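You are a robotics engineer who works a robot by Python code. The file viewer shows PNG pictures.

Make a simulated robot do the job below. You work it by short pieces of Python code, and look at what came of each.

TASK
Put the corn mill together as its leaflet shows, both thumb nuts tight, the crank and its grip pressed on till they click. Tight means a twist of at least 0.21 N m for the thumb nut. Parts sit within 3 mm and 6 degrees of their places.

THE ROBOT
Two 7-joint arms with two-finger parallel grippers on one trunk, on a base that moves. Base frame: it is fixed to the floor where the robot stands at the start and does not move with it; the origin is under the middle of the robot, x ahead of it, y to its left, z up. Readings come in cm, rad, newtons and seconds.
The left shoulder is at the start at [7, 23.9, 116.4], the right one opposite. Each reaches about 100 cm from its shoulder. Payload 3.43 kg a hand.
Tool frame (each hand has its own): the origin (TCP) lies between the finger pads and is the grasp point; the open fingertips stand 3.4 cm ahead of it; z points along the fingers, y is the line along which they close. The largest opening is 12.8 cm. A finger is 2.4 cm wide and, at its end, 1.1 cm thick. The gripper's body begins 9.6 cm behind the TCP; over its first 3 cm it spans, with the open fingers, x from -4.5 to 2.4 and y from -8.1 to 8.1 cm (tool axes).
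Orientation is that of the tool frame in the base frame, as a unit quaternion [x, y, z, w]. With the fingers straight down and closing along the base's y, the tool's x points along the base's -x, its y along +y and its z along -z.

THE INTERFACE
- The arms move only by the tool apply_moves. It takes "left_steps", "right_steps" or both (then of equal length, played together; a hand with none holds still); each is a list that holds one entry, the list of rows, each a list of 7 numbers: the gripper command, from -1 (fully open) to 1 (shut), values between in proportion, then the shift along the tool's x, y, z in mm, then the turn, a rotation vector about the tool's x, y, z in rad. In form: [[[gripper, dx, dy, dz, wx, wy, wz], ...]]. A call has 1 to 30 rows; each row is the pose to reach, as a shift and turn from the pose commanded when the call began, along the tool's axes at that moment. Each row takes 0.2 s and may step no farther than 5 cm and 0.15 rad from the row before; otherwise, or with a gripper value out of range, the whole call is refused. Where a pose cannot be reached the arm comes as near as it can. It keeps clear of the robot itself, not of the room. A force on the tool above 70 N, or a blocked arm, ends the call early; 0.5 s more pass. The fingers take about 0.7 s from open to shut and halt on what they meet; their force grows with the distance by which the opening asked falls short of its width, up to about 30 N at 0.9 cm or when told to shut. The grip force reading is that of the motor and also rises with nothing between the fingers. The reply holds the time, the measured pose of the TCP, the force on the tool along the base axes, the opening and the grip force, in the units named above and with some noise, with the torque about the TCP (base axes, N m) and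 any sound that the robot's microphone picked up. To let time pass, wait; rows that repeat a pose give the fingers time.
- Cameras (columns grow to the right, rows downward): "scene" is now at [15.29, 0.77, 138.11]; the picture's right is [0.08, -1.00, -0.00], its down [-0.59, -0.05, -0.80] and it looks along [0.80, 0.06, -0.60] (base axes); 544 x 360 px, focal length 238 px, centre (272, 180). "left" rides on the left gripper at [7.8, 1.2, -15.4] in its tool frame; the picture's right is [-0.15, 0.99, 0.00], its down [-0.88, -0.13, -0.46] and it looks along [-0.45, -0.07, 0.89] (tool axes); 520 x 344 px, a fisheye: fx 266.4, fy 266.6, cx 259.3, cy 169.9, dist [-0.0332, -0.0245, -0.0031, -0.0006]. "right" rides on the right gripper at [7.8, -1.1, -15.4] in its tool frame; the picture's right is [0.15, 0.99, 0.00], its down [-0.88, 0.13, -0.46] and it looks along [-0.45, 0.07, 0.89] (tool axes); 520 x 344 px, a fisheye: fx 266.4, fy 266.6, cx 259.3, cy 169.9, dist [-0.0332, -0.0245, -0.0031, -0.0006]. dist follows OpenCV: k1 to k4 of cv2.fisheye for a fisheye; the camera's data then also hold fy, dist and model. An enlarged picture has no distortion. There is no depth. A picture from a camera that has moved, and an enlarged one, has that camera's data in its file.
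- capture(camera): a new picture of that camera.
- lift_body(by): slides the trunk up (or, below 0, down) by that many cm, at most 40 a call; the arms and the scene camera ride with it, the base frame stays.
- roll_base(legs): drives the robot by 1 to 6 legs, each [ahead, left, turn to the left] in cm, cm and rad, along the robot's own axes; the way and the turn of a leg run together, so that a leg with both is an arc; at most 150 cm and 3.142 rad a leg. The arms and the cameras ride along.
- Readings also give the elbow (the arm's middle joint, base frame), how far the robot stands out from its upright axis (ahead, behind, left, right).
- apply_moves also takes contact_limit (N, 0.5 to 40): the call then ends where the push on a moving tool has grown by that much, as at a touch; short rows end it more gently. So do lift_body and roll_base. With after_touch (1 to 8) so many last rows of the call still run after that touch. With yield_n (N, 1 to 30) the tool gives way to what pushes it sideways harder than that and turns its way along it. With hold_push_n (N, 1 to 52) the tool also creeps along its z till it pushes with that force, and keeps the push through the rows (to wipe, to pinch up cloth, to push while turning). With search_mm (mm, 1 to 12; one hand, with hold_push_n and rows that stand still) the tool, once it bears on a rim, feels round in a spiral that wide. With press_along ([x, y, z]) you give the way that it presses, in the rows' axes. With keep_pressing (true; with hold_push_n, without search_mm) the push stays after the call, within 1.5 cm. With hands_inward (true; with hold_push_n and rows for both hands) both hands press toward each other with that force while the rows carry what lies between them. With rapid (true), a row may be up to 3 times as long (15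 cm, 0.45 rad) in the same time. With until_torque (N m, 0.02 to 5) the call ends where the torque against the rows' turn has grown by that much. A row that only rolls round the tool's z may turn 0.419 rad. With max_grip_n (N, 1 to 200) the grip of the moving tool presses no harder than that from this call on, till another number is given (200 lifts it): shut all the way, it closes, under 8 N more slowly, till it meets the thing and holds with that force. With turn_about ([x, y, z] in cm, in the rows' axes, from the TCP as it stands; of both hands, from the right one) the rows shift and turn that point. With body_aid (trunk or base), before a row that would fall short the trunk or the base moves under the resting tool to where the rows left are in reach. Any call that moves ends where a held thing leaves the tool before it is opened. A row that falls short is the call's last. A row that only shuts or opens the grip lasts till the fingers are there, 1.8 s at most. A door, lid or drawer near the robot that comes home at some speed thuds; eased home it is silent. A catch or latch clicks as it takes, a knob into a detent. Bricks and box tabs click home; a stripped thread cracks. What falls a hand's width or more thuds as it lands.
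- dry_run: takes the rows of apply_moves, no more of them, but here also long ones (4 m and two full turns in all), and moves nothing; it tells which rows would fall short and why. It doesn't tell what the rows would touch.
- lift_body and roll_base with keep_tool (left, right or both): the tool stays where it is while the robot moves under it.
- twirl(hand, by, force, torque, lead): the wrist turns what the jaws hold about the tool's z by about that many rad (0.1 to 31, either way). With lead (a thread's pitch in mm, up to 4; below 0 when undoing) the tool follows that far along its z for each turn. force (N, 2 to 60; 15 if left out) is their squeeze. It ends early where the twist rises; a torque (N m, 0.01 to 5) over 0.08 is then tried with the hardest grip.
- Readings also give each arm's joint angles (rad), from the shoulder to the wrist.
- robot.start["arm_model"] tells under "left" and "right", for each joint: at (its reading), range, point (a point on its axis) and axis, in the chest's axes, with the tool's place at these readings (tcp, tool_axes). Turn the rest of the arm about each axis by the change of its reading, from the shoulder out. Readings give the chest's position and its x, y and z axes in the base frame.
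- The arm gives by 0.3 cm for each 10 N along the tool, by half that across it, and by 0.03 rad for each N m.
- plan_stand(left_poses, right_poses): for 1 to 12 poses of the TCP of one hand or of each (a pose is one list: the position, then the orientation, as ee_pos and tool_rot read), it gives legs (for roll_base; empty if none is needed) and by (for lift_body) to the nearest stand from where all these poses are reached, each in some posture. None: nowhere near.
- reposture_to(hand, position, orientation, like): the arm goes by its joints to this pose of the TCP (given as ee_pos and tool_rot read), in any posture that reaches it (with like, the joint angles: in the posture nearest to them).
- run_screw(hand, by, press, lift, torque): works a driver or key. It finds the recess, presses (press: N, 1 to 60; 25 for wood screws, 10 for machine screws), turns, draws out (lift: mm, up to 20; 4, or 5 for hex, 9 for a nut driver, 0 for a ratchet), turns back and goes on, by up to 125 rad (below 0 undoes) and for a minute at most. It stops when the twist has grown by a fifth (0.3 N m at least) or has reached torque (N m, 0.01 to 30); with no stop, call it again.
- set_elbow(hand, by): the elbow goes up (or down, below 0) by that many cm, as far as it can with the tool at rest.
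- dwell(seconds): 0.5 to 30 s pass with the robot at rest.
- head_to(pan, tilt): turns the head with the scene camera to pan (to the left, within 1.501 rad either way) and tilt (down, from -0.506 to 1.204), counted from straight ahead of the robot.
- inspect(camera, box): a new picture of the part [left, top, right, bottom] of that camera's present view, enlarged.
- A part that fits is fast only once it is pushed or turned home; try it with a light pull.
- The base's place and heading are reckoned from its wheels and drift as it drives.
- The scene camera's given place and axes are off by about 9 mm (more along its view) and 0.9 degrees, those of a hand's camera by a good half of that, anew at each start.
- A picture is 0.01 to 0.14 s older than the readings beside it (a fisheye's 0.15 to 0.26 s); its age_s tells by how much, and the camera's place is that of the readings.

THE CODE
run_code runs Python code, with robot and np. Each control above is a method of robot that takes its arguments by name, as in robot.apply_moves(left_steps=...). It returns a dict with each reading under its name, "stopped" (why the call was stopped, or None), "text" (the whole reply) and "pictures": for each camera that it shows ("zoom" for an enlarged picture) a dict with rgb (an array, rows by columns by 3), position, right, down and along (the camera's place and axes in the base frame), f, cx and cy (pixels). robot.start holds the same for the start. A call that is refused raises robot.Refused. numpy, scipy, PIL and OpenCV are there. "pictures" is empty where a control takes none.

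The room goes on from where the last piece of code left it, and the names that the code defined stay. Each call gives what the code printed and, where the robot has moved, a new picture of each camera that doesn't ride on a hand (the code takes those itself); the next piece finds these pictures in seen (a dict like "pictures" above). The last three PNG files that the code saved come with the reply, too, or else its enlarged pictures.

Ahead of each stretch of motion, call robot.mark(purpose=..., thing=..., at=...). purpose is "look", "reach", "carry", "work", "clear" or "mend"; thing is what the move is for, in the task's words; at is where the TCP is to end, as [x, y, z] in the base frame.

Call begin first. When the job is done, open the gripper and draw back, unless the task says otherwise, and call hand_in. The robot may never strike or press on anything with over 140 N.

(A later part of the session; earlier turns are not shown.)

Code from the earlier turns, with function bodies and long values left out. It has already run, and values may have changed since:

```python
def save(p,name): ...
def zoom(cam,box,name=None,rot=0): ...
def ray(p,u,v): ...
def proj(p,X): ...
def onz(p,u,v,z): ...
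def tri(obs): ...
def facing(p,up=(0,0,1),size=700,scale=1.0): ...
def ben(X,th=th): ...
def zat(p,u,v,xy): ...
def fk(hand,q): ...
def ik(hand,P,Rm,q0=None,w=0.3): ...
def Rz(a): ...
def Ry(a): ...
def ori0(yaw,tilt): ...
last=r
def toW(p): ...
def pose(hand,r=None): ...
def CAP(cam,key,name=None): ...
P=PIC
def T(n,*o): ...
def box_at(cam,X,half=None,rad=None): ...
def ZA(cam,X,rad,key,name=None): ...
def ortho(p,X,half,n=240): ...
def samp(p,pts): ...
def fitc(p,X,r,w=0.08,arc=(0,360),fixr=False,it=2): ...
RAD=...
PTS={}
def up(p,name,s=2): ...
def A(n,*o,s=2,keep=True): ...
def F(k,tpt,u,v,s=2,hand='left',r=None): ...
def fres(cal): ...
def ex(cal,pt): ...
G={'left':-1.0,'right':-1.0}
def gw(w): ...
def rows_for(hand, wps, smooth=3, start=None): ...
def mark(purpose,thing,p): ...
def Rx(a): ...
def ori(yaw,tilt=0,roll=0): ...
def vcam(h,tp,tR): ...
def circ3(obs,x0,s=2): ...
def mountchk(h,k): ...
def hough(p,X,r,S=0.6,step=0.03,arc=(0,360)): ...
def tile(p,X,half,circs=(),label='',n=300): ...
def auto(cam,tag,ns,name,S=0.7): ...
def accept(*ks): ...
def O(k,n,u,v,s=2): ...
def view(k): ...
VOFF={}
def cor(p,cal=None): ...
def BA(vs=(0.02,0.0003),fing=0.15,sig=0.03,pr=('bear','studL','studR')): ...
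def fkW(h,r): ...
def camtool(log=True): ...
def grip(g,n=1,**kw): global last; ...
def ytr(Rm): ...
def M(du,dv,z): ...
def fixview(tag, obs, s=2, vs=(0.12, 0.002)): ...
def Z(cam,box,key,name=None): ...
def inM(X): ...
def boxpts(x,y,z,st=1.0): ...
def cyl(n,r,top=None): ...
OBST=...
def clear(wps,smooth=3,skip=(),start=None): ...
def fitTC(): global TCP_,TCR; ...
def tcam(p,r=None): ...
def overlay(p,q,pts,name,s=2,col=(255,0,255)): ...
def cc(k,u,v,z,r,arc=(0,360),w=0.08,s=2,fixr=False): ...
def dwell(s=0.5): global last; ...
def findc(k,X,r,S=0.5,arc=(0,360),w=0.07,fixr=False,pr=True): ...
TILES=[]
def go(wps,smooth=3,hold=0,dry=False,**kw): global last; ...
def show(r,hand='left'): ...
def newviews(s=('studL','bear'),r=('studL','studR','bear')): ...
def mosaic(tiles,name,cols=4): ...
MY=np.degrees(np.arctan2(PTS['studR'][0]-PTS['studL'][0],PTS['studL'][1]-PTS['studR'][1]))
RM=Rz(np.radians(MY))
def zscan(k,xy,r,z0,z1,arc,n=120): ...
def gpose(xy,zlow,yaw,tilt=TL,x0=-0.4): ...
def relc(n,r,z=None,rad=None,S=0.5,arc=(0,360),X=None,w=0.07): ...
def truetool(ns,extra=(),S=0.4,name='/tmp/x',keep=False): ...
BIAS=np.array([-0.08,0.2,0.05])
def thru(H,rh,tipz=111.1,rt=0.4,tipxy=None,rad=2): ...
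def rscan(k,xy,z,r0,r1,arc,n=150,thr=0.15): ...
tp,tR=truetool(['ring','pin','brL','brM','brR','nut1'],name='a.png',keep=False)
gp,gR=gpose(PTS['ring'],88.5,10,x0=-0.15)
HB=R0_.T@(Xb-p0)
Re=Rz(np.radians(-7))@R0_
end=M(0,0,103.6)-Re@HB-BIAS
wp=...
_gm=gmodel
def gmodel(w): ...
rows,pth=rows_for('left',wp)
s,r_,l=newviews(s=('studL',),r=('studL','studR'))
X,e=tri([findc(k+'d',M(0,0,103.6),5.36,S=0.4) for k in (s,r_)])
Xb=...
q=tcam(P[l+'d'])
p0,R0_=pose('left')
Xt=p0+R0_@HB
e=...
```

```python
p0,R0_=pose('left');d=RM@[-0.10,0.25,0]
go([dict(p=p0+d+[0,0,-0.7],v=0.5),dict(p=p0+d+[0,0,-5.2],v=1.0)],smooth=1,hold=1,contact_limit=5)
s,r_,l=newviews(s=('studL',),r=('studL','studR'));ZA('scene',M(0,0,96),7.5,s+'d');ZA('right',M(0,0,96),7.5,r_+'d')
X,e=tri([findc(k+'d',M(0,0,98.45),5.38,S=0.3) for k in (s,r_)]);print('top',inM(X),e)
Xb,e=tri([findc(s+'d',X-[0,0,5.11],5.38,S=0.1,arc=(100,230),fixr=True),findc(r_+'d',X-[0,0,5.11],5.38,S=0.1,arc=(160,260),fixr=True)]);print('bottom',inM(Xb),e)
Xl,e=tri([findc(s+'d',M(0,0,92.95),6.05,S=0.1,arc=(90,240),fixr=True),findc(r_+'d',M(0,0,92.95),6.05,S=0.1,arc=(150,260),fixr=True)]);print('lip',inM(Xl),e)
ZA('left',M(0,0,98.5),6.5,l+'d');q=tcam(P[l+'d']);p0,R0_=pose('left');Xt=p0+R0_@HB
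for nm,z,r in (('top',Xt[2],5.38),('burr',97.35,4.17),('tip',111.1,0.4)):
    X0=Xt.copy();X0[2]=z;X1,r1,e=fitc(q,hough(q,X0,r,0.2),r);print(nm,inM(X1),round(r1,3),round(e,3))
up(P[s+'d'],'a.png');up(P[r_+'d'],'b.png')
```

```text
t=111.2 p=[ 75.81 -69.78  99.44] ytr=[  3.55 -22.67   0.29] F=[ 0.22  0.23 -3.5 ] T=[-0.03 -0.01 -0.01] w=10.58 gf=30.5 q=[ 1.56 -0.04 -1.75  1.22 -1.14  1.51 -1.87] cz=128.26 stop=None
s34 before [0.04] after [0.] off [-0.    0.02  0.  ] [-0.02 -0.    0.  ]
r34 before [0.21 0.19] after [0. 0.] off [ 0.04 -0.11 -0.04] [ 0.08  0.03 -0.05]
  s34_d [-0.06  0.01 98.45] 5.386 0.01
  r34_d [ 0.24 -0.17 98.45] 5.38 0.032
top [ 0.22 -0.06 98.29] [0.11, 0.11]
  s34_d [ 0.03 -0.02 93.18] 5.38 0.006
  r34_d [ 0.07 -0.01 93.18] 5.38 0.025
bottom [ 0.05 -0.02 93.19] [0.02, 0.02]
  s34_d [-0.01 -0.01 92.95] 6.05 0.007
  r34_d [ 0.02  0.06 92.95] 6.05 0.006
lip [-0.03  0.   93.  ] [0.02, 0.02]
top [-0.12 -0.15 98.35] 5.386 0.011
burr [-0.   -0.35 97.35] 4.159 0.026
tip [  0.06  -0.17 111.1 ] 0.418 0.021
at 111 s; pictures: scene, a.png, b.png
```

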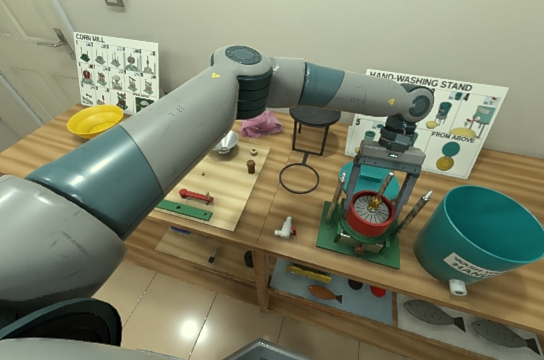

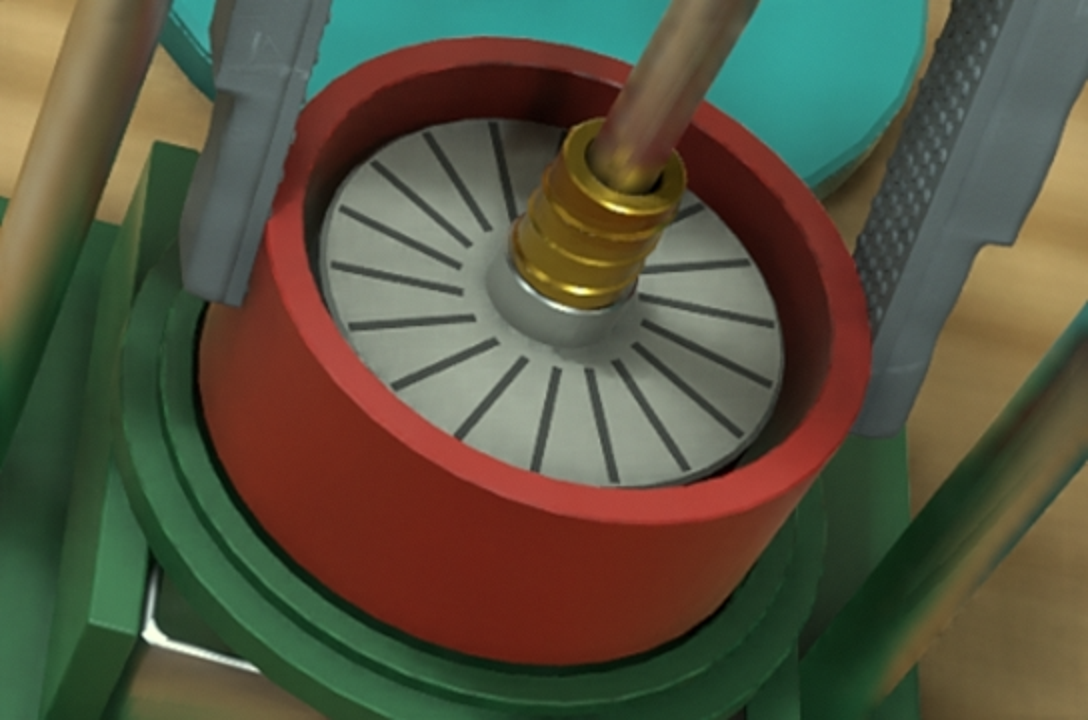

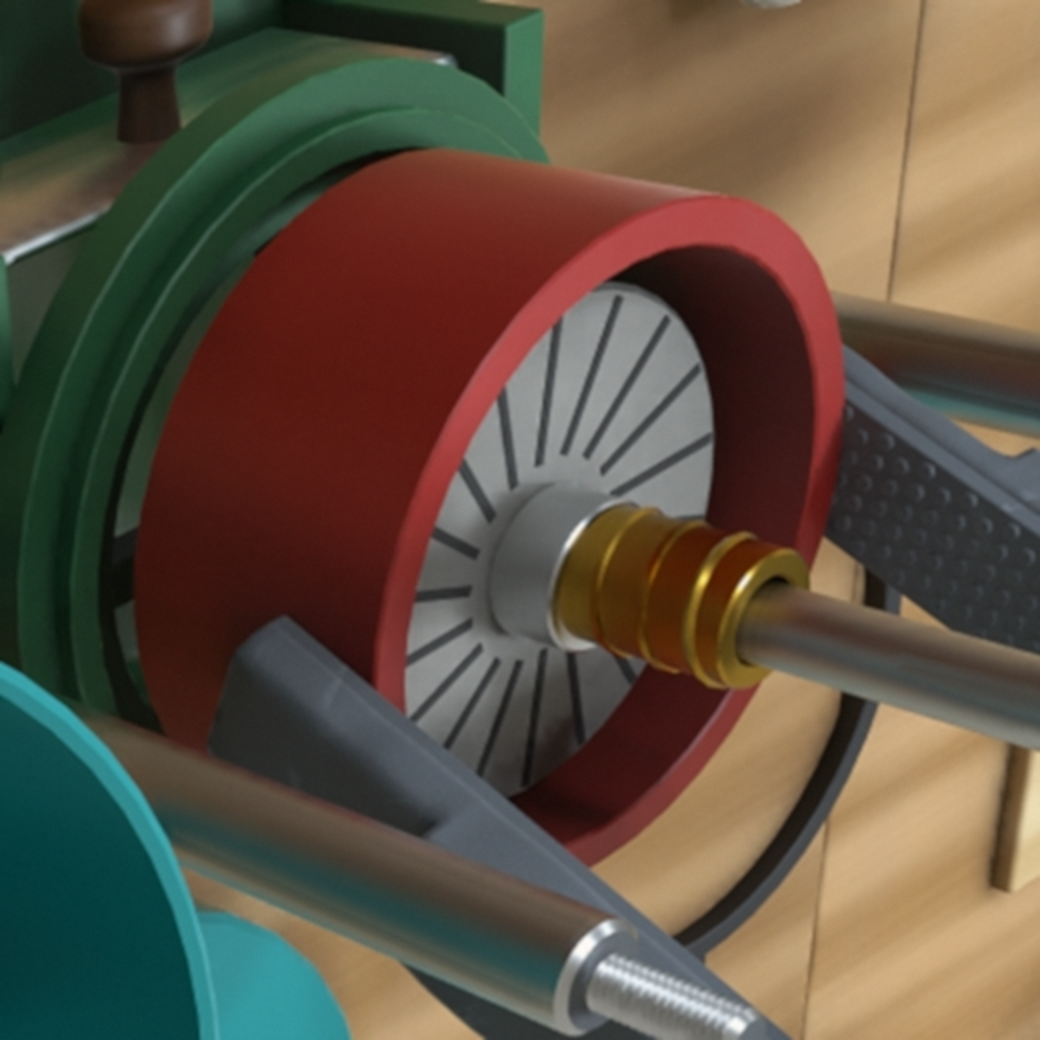

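```python
def refit(q,X,r,arc=(0,360),fixr=True):
    X1,r1,e=fitc(q,X,r,w=0.2,arc=arc,fixr=fixr);X1,r1,e=fitc(q,X1,r1,w=0.07,arc=arc,fixr=fixr);print('  ',inM(X1),round(r1,3),round(e,3));return (q,*proj(q,X1)[0]),X1
for r in (4.72,5.38):
    X,e=tri([refit(cor(P[k+'d']),M(0,0,98.45),r,fixr=False)[0] for k in (s,r_)]);print('top',inM(X),e)
Xb,e=tri([refit(cor(P[s+'d']),X-[0,0,5.11],5.38,(100,230))[0],refit(cor(P[r_+'d']),X-[0,0,5.11],5.38,(160,250))[0]]);print('bot',inM(Xb),e)
q=tcam(P[l+'d'])
refit(q,Xt,5.38);refit(q,[Xt[0],Xt[1],97.35],4.17);refit(q,[Xt[0],Xt[1],111.1],0.4,fixr=False);up(P[l+'d'],'a.png')
```

```text
[-0.05  0.01 98.45] 4.693 0.01
   [-0.14 -0.07 98.45] 4.853 0.03
top [-0.07  0.01 98.42] [0.04, 0.04]
   [-0.06  0.01 98.45] 5.386 0.01
   [-0.03 -0.04 98.45] 5.247 0.036
top [-0.02 -0.   98.42] [0.01, 0.01]
   [-0.05 -0.   93.31] 5.38 0.006
   [-0.01 -0.13 93.31] 5.38 0.025
bot [ 0.04 -0.03 93.21] [0.02, 0.02]
   [-0.11 -0.16 98.35] 5.38 0.014
   [-0.05 -0.33 97.35] 4.17 0.027
   [ -0.05  -0.02 111.1 ] 0.495 0.023
at 111 s; pictures: a.png
```

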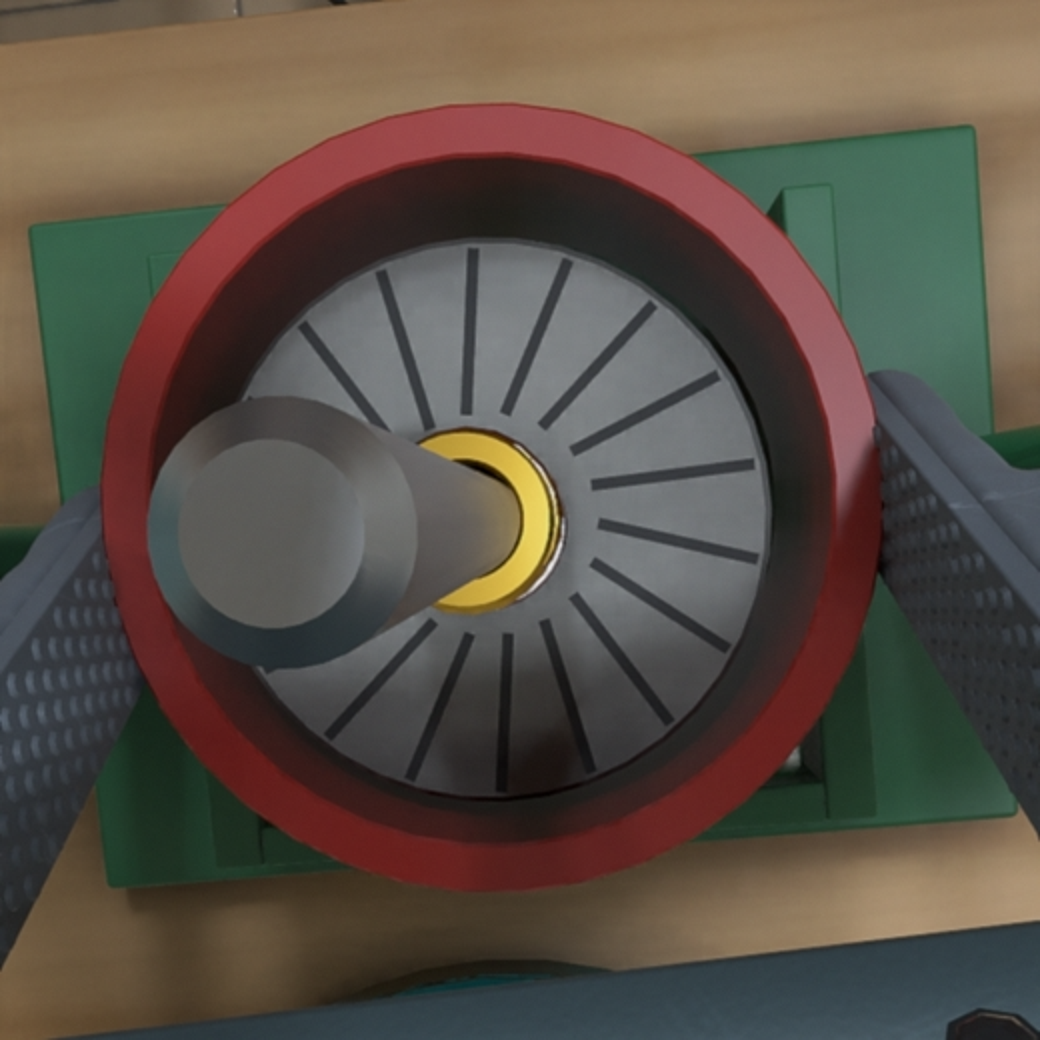

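```python
_,Xbu=refit(q,[Xt[0],Xt[1],97.0],4.17,fixr=False)
Xtp=onz(q,271/2,533/2,110.75);print(inM(Xtp))
o,Xr=refit(cor(P[r_+'d']),M(0,0,98.8),5.38,fixr=False)
p0,R0_=pose('left');d=RM@[0.04,0,0]
go([dict(p=p0+d+[0,0,-0.2],v=0.2),dict(p=p0+d+[0,0,-1.3],v=0.2)],smooth=1,hold=1,contact_limit=7)
s,r_,l=newviews(s=('studL',),r=('studL','studR'));ZA('scene',M(0,0,96),7.5,s+'d');ZA('right',M(0,0,96),7.5,r_+'d')
zt=(pose('left')[0]+R0_@HB)[2]
X,e=tri([findc(k+'d',M(0,0,zt),5.38,S=0.4) for k in (s,r_)]);print('top',inM(X),e);up(P[s+'d'],'a.png');up(P[r_+'d'],'b.png')
```

```text
[ 0.11 -0.27 97.  ] 4.082 0.005
[  0.07  -0.18 110.75]
   [-0.18  0.06 98.8 ] 5.386 0.019
t=113.3 p=[ 75.92 -69.72  98.64] ytr=[  3.55 -22.67   0.29] F=[ 0.94 -0.11 -1.5 ] T=[-0.   -0.01 -0.01] w=10.58 gf=30.0 q=[ 1.55 -0.04 -1.76  1.21 -1.15  1.5  -1.88] cz=128.25 stop=stopped in row 8 (left hand): the force on the tool changed by as much as was asked; the commanded pose now lies on the row's line, as far along as the tool got
    stopped in row 8 (left hand) : the force on the tool changed by as much as was asked; the commanded pose now lies on the row's line, as far along as the tool got
s35 before [0.04] after [0.] off [-0.    0.02  0.  ] [-0.02 -0.    0.  ]
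r35 before [0.2  0.22] after [0.01 0.01] off [ 0.11 -0.15 -0.01] [0.04 0.04 0.03]
  s35_d [ 0.08 -0.06 97.55] 5.388 0.008
  r35_d [ 0.07  0.19 97.55] 5.399 0.017
top [-0.05 -0.01 97.72] [0.0, 0.0]
at 113 s; pictures: scene, a.png, b.png
```

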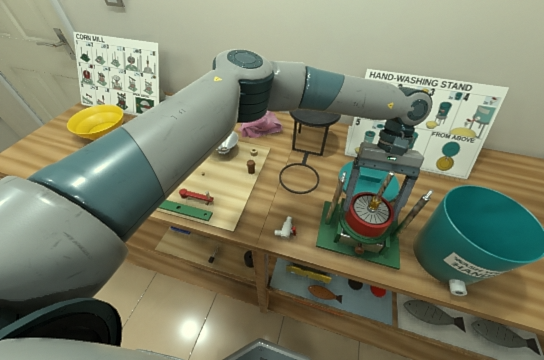

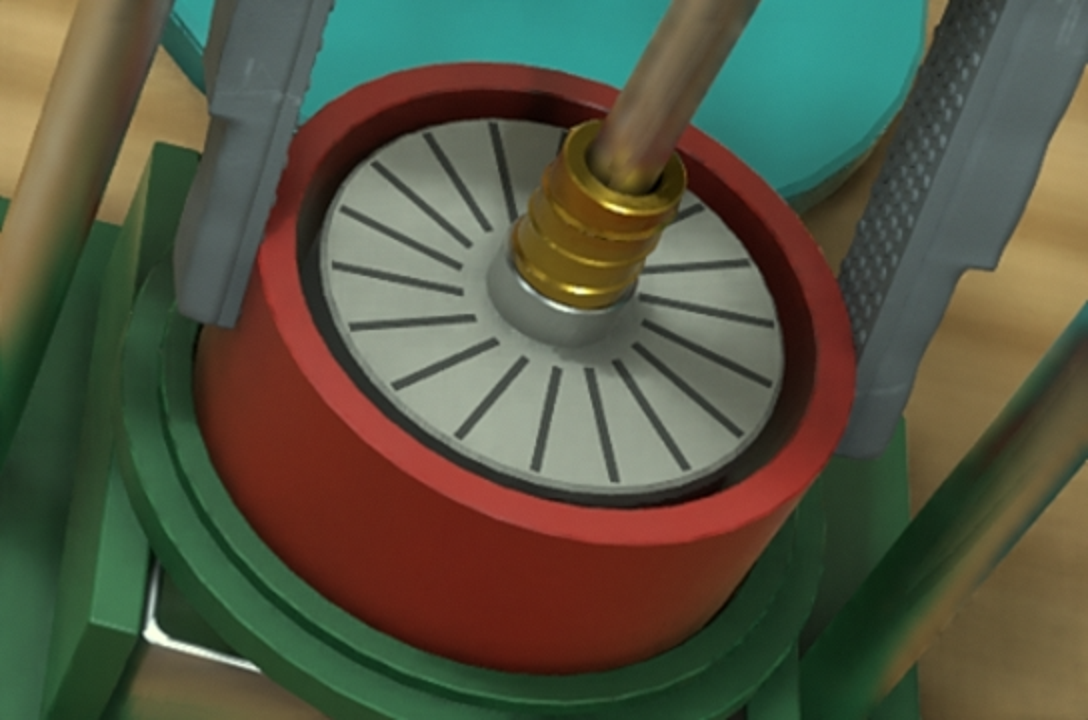

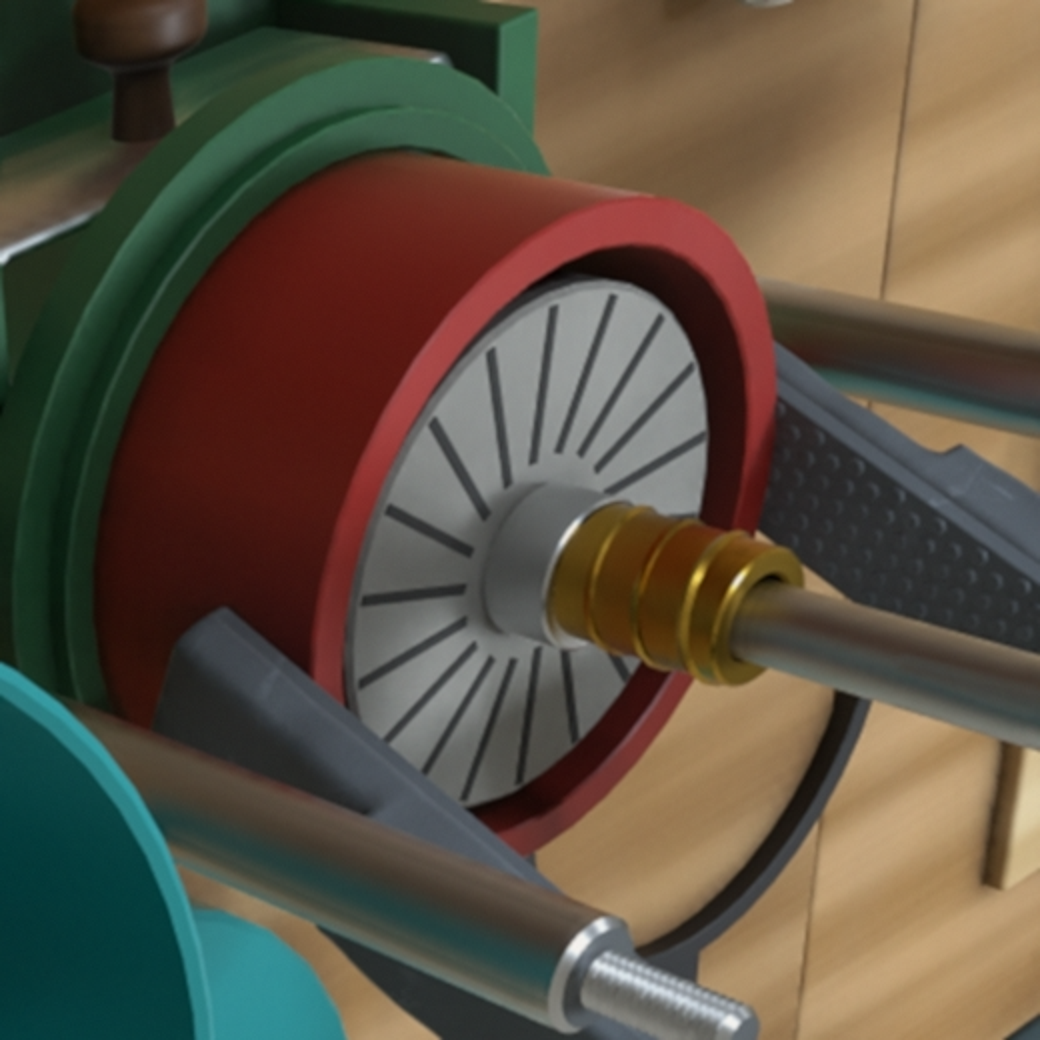

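```python
o,d_=ray(cor(P['r4_d']),845/2,368/2);print('rear block corner',o+d_*(56.9+4.5-o[0])/d_[0]-[56.9,-69.85,91.7])
q=cor(P['l0b']);print('sticks',[onz(q,u,v,86.3) for u,v in [(150,218),(146,263),(255,197),(245,244)]])
OBST.update(ringM=cyl('bear',5.4,97.7),stick1=(72,-5.2,1.8,86.4),stick2=(72,3.5,1.8,86.4))
g0=G['left'];G['left']=gw(11.9)
p,Rm=gpose(PTS['bear'],97.95,90+MY,-17.5,0);clear([dict(p=p)],start=(p+[0,0,16],Rm))
eL,eR=PTS['earL'],PTS['earR'];ya=np.degrees(np.arctan2(*(eL-eR)[1::-1]));cu=(eL+eR)/2;print(ya,cu,PTS['ub'])
gp,gR=gpose(cu,85.95,ya,-17.5,0);clear([dict(p=gp)],start=(gp+[0,0,6],gR),skip=('ub',))
p0,R0_=pose('left');G['left']=gw(11.6)
wp=[dict(p=p0+[6,0.3,7],v=3),dict(p=p0+[9,2,15]),dict(p=p0+[9,20,15],R=ori(35,-20)),dict(p=gp+[0,-6,13],R=gR,g=gw(12.2)),dict(p=gp+[0,0,5],v=3.5)]
clear(wp);go(wp,dry=True);G['left']=g0
```

```text
rear block corner [ 4.5  -1.26  9.88]
sticks [array([69.43, -4.45, 86.3 ]), array([73.4 , -4.22, 86.3 ]), array([69.16,  5.51, 86.3 ]), array([73.14,  5.56, 86.3 ])]
clearance {'postL': 3.6, 'mill': 5.0, 'shaftM': 1.0, 'burrM': 2.0, 'studL': 1.4, 'ringM': 0.7}
92.18439598163786 [79.13 -0.58 87.54] [79.13 -0.57 87.92]
clearance {'nut1': 4.2, 'stick1': 1.4, 'stick2': 1.2}
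clearance {'postL': 0.5, 'postR': 0.4, 'mill': 2.0, 'ub': 3.1, 'shaftM': 2.0, 'burrM': 1.6, 'studL': 0.9, 'studR': 0.8, 'ringM': 0.3, 'stick2': 4.8}
rows 26 every row is in reach
at 113 s; pictures: scene
```

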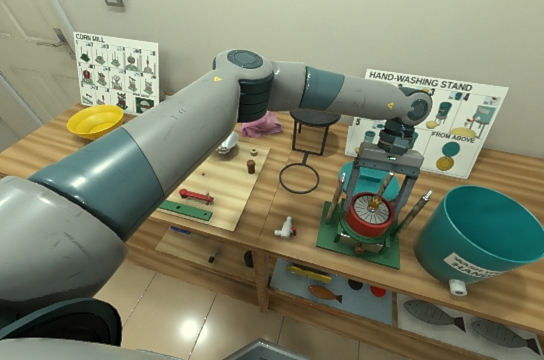

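```python
mark('clear','red ring',p0+[6,0.3,7]);grip(gw(11.5))
mark('reach','upper burr',gp);go(wp,hold=2)
RAD.update(earL=0.93,earR=0.93,nut1=0.48,nut2=0.48,ub=5.04)
tp,tR=truetool(['ub','earR','nut1','nut2','brL','brM'],name='a.png');CAP('left','lx','b.png');print(gp)
up(ZA('scene',M(0,0,100),13,'s36_d'),'c.png')
```

```text
t=113.8 p=[ 75.92 -69.74  98.71] ytr=[  3.07 -22.75   0.34] F=[-0.48 -0.06 -0.81] T=[ 0.   -0.04  0.02] w=11.46 gf=0.1 q=[ 1.55 -0.04 -1.76  1.21 -1.15  1.51 -1.89] cz=128.26 stop=None
t=120.2 p=[78.85  0.61 94.69] ytr=[ 92.2  -17.12  -0.21] F=[ 0.07 -0.1   0.05] T=[-0.    0.02 -0.01] w=12.09 gf=0.1 q=[ 1.54  1.22 -1.84  1.27 -1.18  1.26 -1.59] cz=128.31 stop=None
l36_ub [0.04 0.16] 5.073 0.004
l36_earR [0.06 0.14] 0.935 0.009
l36_nut1 [0.06 0.14] 0.454 0.007
l36_nut2 [0.08 0.17] 0.486 0.001
l36_brL [0.05 0.16] 0.512 0.006
l36 before [0.17 0.15 0.15 0.19 0.16] after [0.01 0.01 0.01 0.01 0.01] off [ 0.01 -0.15 -0.01] [0.03 0.05 0.05]
true tool [78.89  0.54 94.77] [ 92.11 -17.26  -0.13] minus reading [ 0.04 -0.07  0.08]
[79.09  0.44 89.55]
at 120 s; pictures: scene, a.png, b.png, c.png
```

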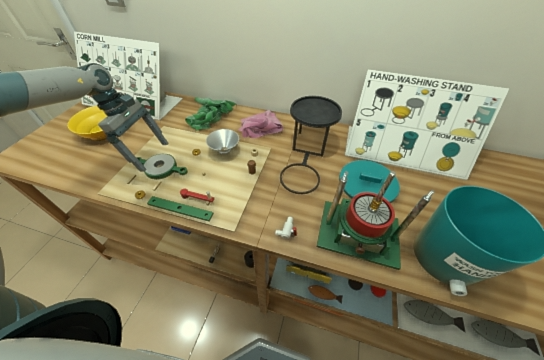

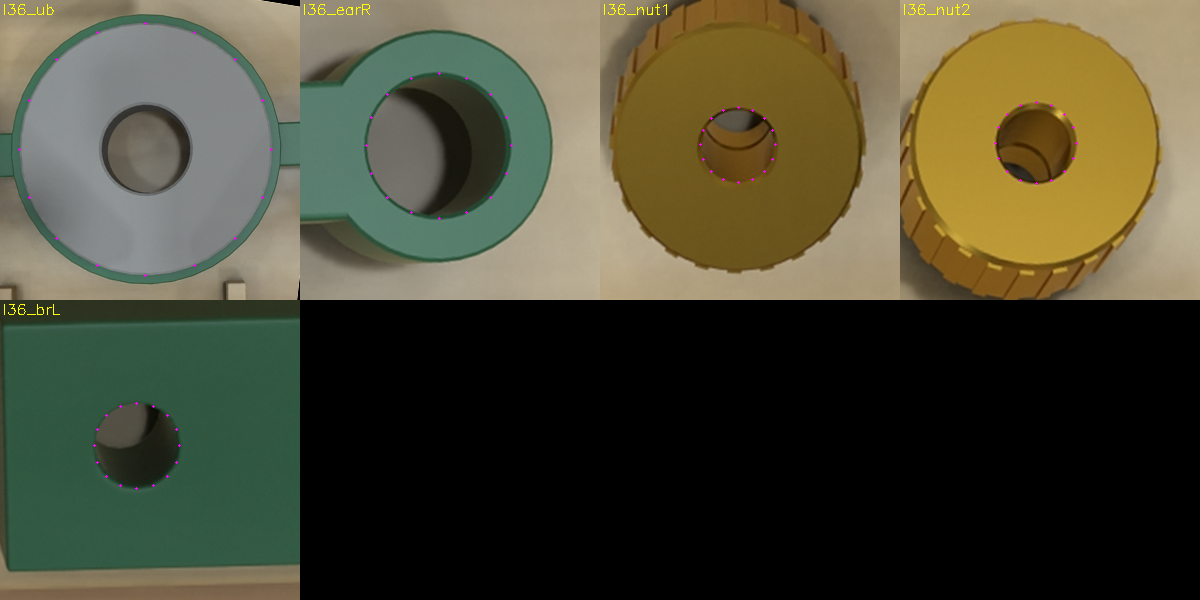

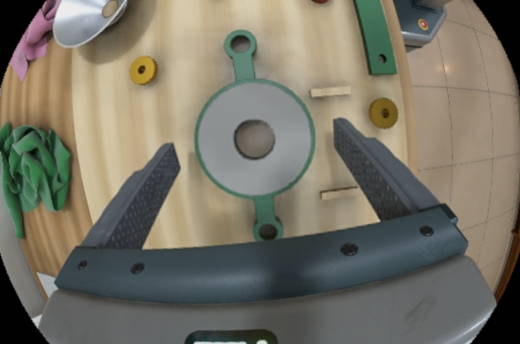

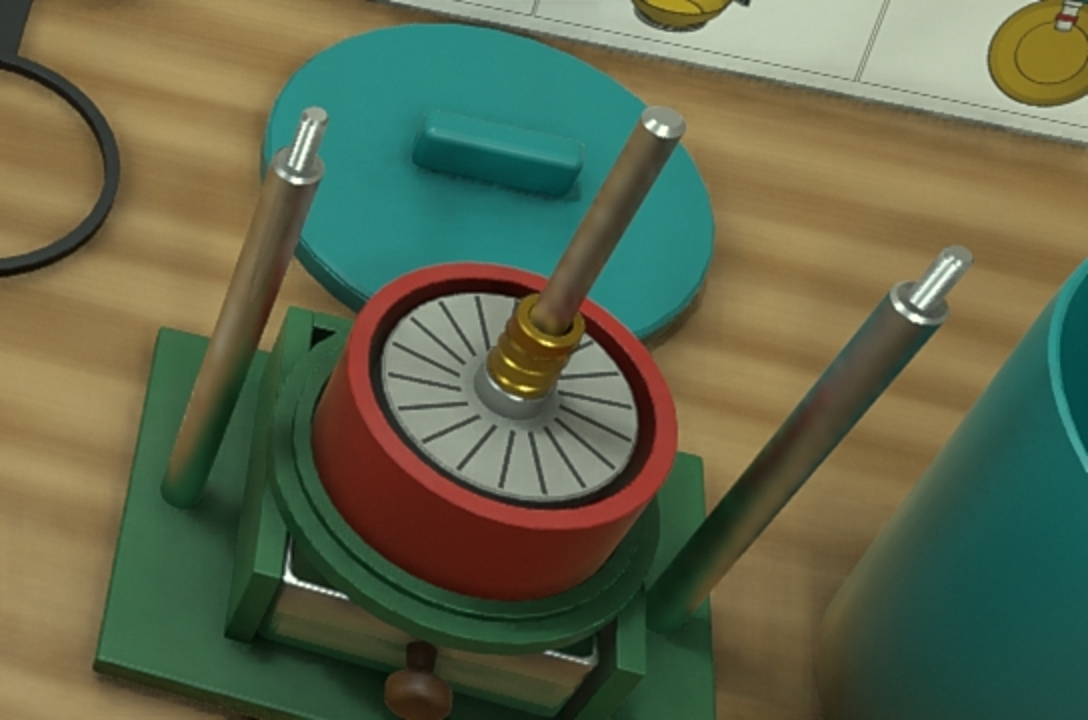

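```python
p0,R0_=pose('left');go([dict(p=p0+gp-tp+[0,0,0.05],R=gR@tR.T@R0_,v=2.2)],smooth=2)
grip(1,n=2);assert 10.3<last['left_gripper_width']<11
tp,tR=truetool(['nut1','nut2']);p0,R0_=pose('left');dz=p0[2]-tp[2]
TILES.clear();Xb=relc('ub',5.04,z=87.92+dz);Xe=relc('earR',0.93,z=87.54+dz);HB=R0_.T@(Xb-p0);HE=R0_.T@(Xe-p0);print(HB,HE,np.linalg.norm((Xb-Xe)[:2]));assert abs(HB[1])<0.15
ya=np.degrees(np.arctan2(*(Xb-Xe)[1::-1]));print('yaw',ya)
for n in ('ub','earL','earR'): del OBST[n]
Re=Rz(np.radians(90+MY-ya))@R0_;end=M(0,0,111.2)-Re@HB-BIAS
wp=[dict(p=p0+[0,0,7],v=2.5),dict(p=p0+[-2,-25,27]),dict(p=end+[0,6,7],R=Re),dict(p=end+[0,0,6],v=3),dict(p=end,v=1.5)]
rows,pth=rows_for('left',wp);print(len(rows),np.array([inM(x+Re@HB+BIAS) for x in pth[-10:]]).T);clear(wp)
```

```text
t=121.6 p=[78.87  0.28 89.46] ytr=[ 92.43 -17.76  -0.02] F=[-0.37  0.39  0.  ] T=[ 0.   -0.01  0.01] w=12.09 gf=0.1 q=[ 1.46  1.18 -1.89  1.21 -1.12  1.16 -1.65] cz=128.28 stop=None
t=122.3 p=[78.87  0.31 89.45] ytr=[ 92.43 -17.76  -0.02] F=[ 0.38 -0.1   0.42] T=[-0.21  0.03  0.02] w=10.99 gf=30.2 q=[ 1.46  1.18 -1.89  1.21 -1.12  1.16 -1.65] cz=128.28 stop=None
l37_nut1 [0.06 0.15] 0.445 0.006
l37_nut2 [0.02 0.16] 0.484 0.002
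l37 before [0.16 0.16] after [0. 0.] off [ 0.02 -0.13 -0.06] [ 0.04  0.01 -0.  ]
true tool [79.04  0.22 89.58] [ 92.46 -17.65  -0.01] minus reading [ 0.17 -0.1   0.13]
  l38_ub [78.91 -0.48 87.79] d [-0.22  0.09] r 5.064 0.009
  l39_earR [79.26 -9.46 87.41] d [-0.21  0.08] r 0.944 0.003
[ 0.25 -0.01  1.83] [8.69 0.03 4.93] 8.98528154599764
yaw 92.2421476488002
28 [[  0.47   0.23   0.08   0.02   0.01  -0.    -0.    -0.    -0.    -0.  ]
 [ 11.98   7.93   4.35   1.84   0.45  -0.    -0.    -0.    -0.    -0.  ]
 [117.67 117.86 117.77 117.2  116.2  114.88 113.41 112.2  111.47 111.2 ]]
clearance {'shaftM': 4.8, 'nut1': 4.5, 'stick1': 1.3, 'stick2': 1.3}
at 122 s; pictures: scene, 614_zoom.png, 616_zoom.png, 618_zoom.png
```

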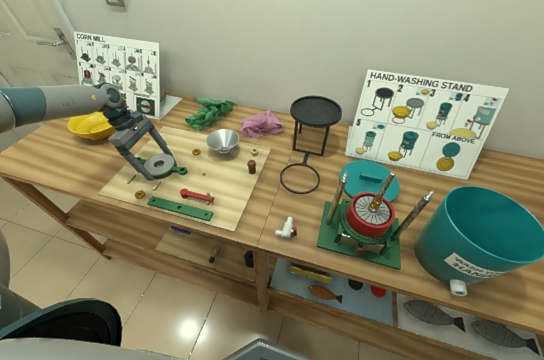

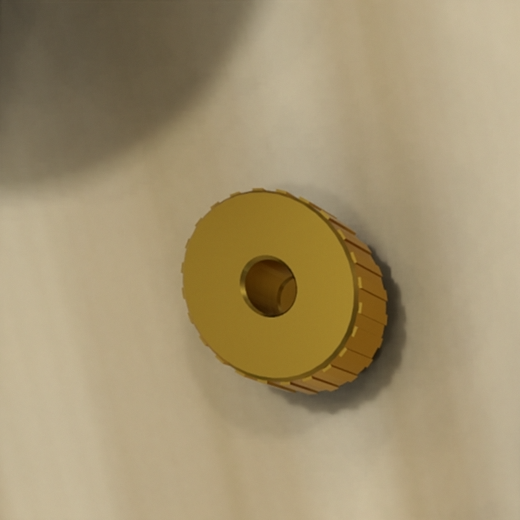

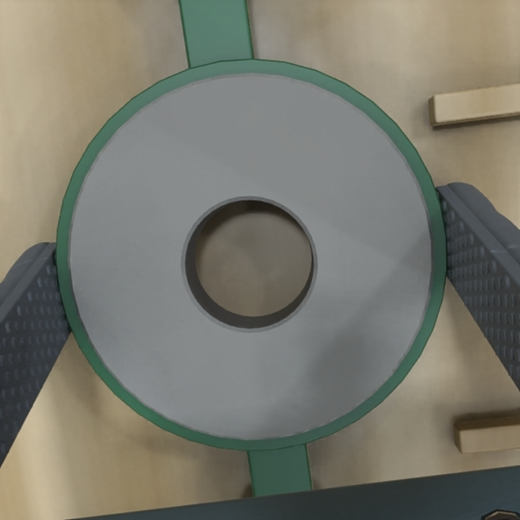

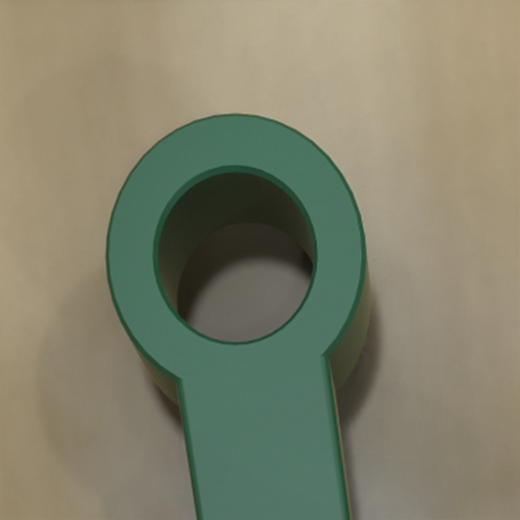

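```python
mark('carry','upper burr',end-[0,0,11.3]);go(wp,hold=2)
s,r_,l=newviews(s=(),r=('studR',))
up(ZA('scene',M(0,0,108),11,s+'d'),'a.png');up(ZA('right',M(0,0,108),9,r_+'d'),'b.png');CAP('left','lx','c.png');
```

```text
t=129.3 p=[ 74.75 -69.08 112.71] ytr=[ 90.83 -17.68   0.05] F=[-0.16 -0.01 -7.33] T=[ 0.08  0.02 -0.01] w=10.99 gf=29.8 q=[ 1.88  0.2  -1.76  1.76 -1.28  1.08 -0.04] cz=128.17 stop=None
r40 before [0.19] after [0.] off [ 0.05 -0.12 -0.03] [ 0.07  0.03 -0.02]
at 129 s; pictures: scene, a.png, b.png, c.png
```

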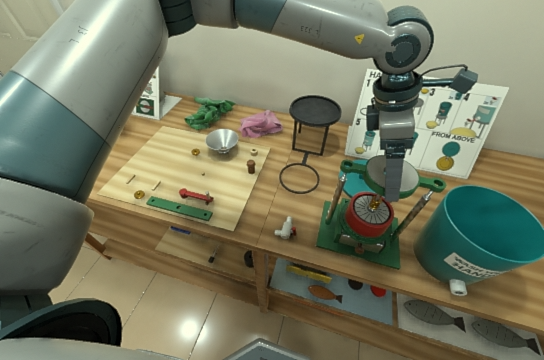

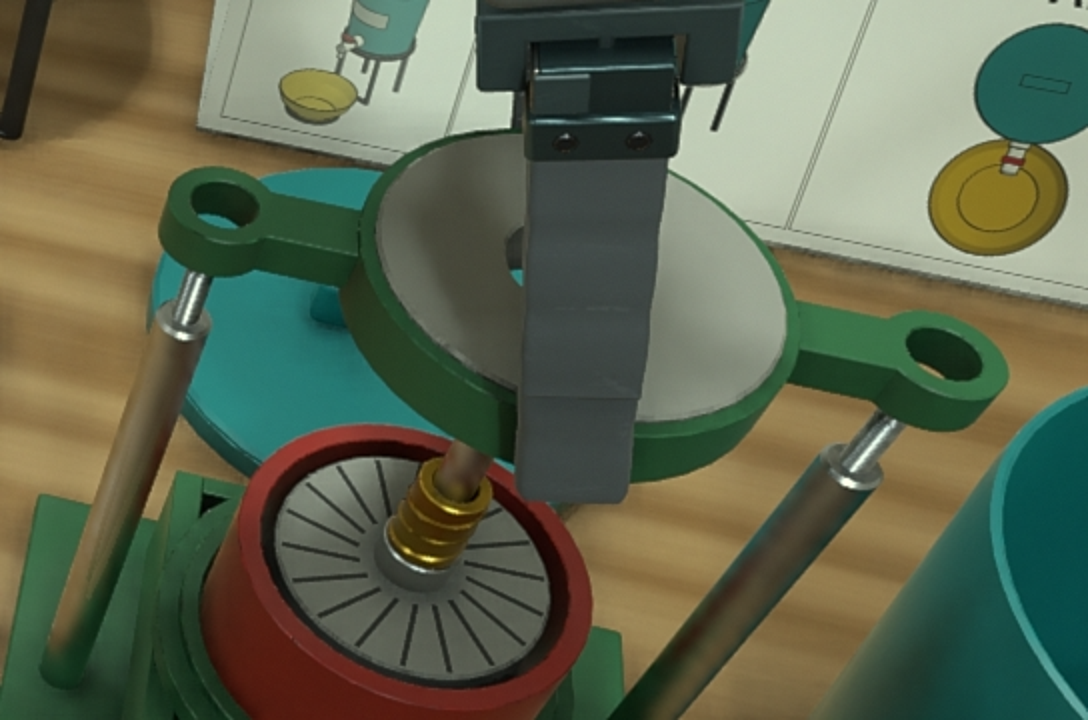

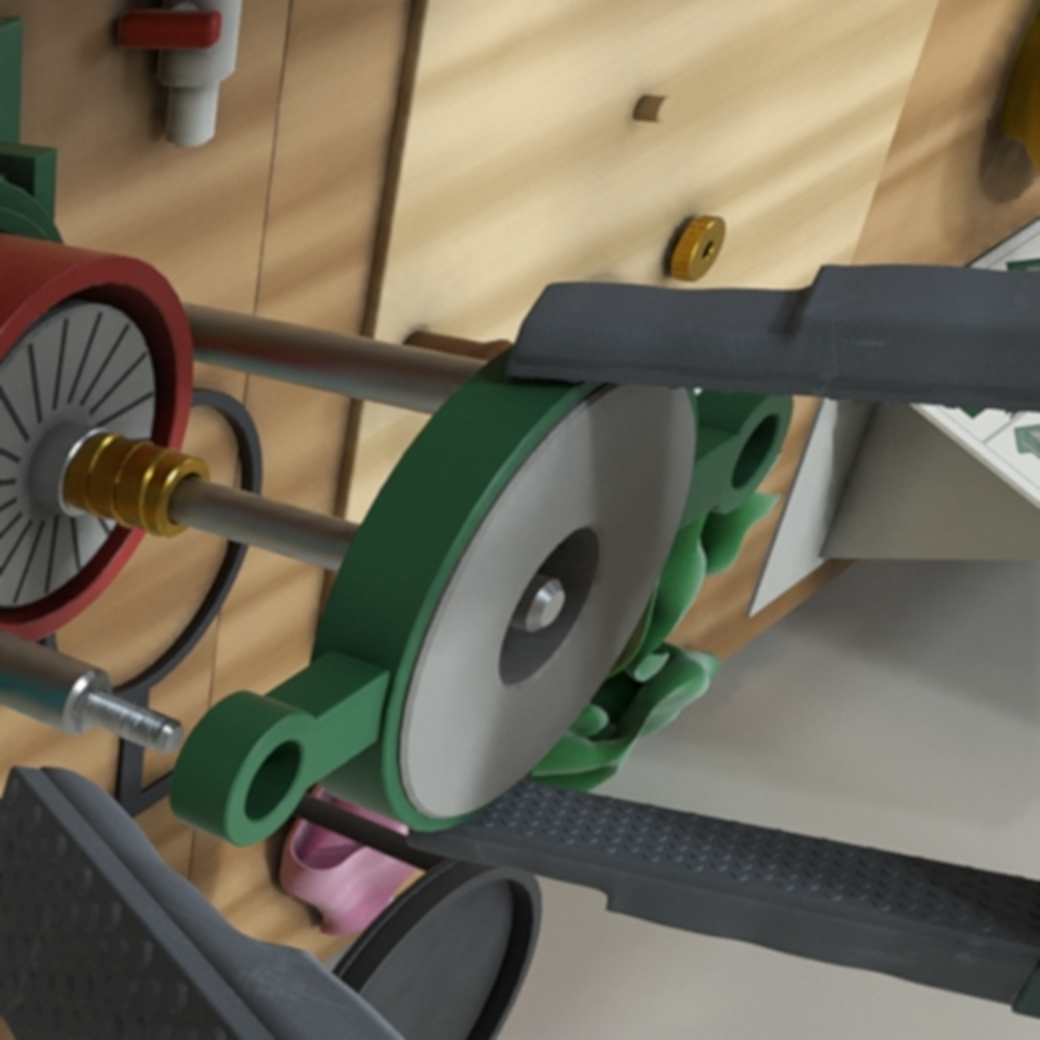

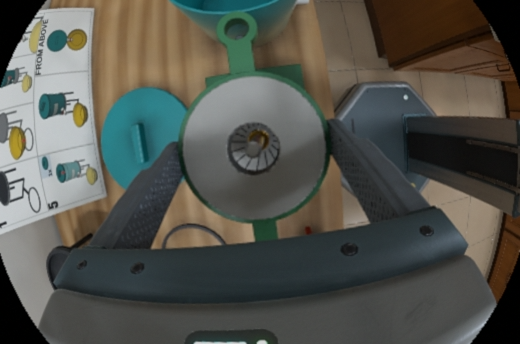

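```python
SOFF=VOFF['s35'].copy()
def ears(z,r=0.93,S=0.4,pts=(9,-9),rfeat=('studR',)):
    s,r_,l=newviews(s=(),r=rfeat);VOFF[s[:-1]]=SOFF
    if not rfeat: VOFF[r_[:-1]]=ROFF
    out=[]
    for i,dv in enumerate(pts):
        X0=M(0,dv*0.9963,z);ZA('scene',X0,3,s+'e%d'%i);ZA('right',X0,3,r_+'e%d'%i)
        X,e=tri([findc(k+'e%d'%i,X0,r,S=S) for k in (s,r_)]);print(' ->',inM(X),e);out.append(X)
    mosaic(TILES,'a.png');return out
ROFF=VOFF['r40'].copy()
E=ears(110.8)
p0,R0_=pose('left');TILES.clear()
Xb=relc('ub',5.06,X=p0+R0_@HB,S=0.2);Xe=relc('earR',0.94,X=p0+R0_@HE,S=0.3);Xt=relc('tip',0.4,X=PTS['tip']-BIAS,S=0.4);print(R0_.T@(Xb-p0),R0_.T@(Xe-p0),inM(Xb),inM(Xe),inM(Xt));mosaic(TILES,'b.png')
```

```text
r41 before [0.18] after [0.] off [ 0.04 -0.12 -0.03] [ 0.06  0.03 -0.02]
  s41_e0 [ -0.11   8.99 110.8 ] 0.89 0.005
  r41_e0 [ -0.21   8.54 110.8 ] 0.922 0.011
 -> [  0.03   8.98 110.65] [0.02, 0.02]
  s41_e1 [ -0.1   -8.93 110.8 ] 0.887 0.004
  r41_e1 [ -0.15  -9.2  110.8 ] 0.926 0.007
 -> [  0.02  -9.01 110.68] [0.01, 0.01]
  l42_ub [ 74.76 -69.87 111.05] d [-0.  0.] r 5.066 0.008
  l43_earR [ 74.84 -78.82 110.65] d [-0.02  0.03] r 0.911 0.008
  l44_tip [ 74.37 -70.36 111.08] d [-0.39 -0.41] r 0.433 0.022
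[ 0.24 -0.    1.82] [8.66 0.04 4.92] [  0.08  -0.15 111.05] [  0.06  -9.1  110.65] [ -0.32  -0.64 111.08]
at 129 s; pictures: a.png, b.png
```

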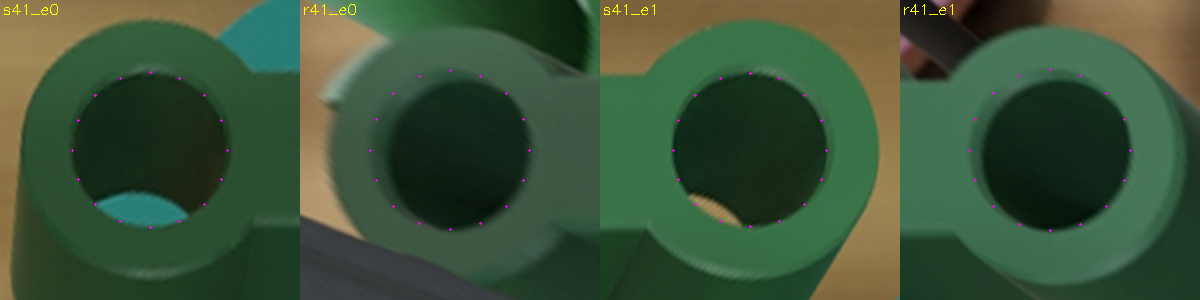

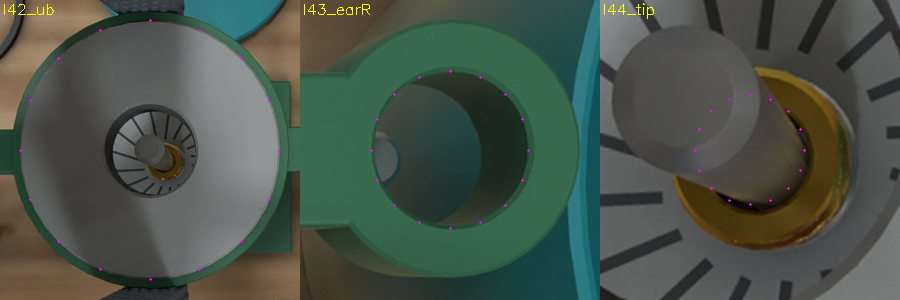

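```python
p0,R0_=pose('left');d=RM@[0,0.04,0]
go([dict(p=p0+d+[0,0,-2.2],v=0.5),dict(p=p0+d+[0,0,-3.6],v=0.3),dict(p=p0+d+[0,0,-10.6],v=1.0),dict(p=p0+d+[0,0,-11.7],v=0.2)],smooth=1,contact_limit=8)
s,r_,l=newviews(s=(),r=('studR',));VOFF[s[:-1]]=SOFF
up(ZA('scene',M(0,0,100),11,s+'d'),'b.png');up(ZA('right',M(0,0,103),11,r_+'d'),'c.png');p0,R0_=pose('left');print(inM(p0+R0_@HB))
```

```text
t=135.8 p=[ 74.86 -69.12 101.56] ytr=[ 90.82 -17.78  -0.02] F=[-0.39 -0.37 -5.  ] T=[ 0.07 -0.1  -0.08] w=10.99 gf=29.9 q=[ 1.74  0.17 -1.9   1.77 -1.47  0.94  0.01] cz=128.24 stop=stopped in row 23 (left hand): the force on the tool changed by as much as was asked; the commanded pose now lies on the row's line, as far along as the tool got
    stopped in row 23 (left hand) : the force on the tool changed by as much as was asked; the commanded pose now lies on the row's line, as far along as the tool got
r45 before [0.21] after [0.] off [ 0.09 -0.11 -0.05] [ 0.06  0.06 -0.02]
[ 0.2 -0.2 99.9]
at 136 s; pictures: scene, b.png, c.png
```

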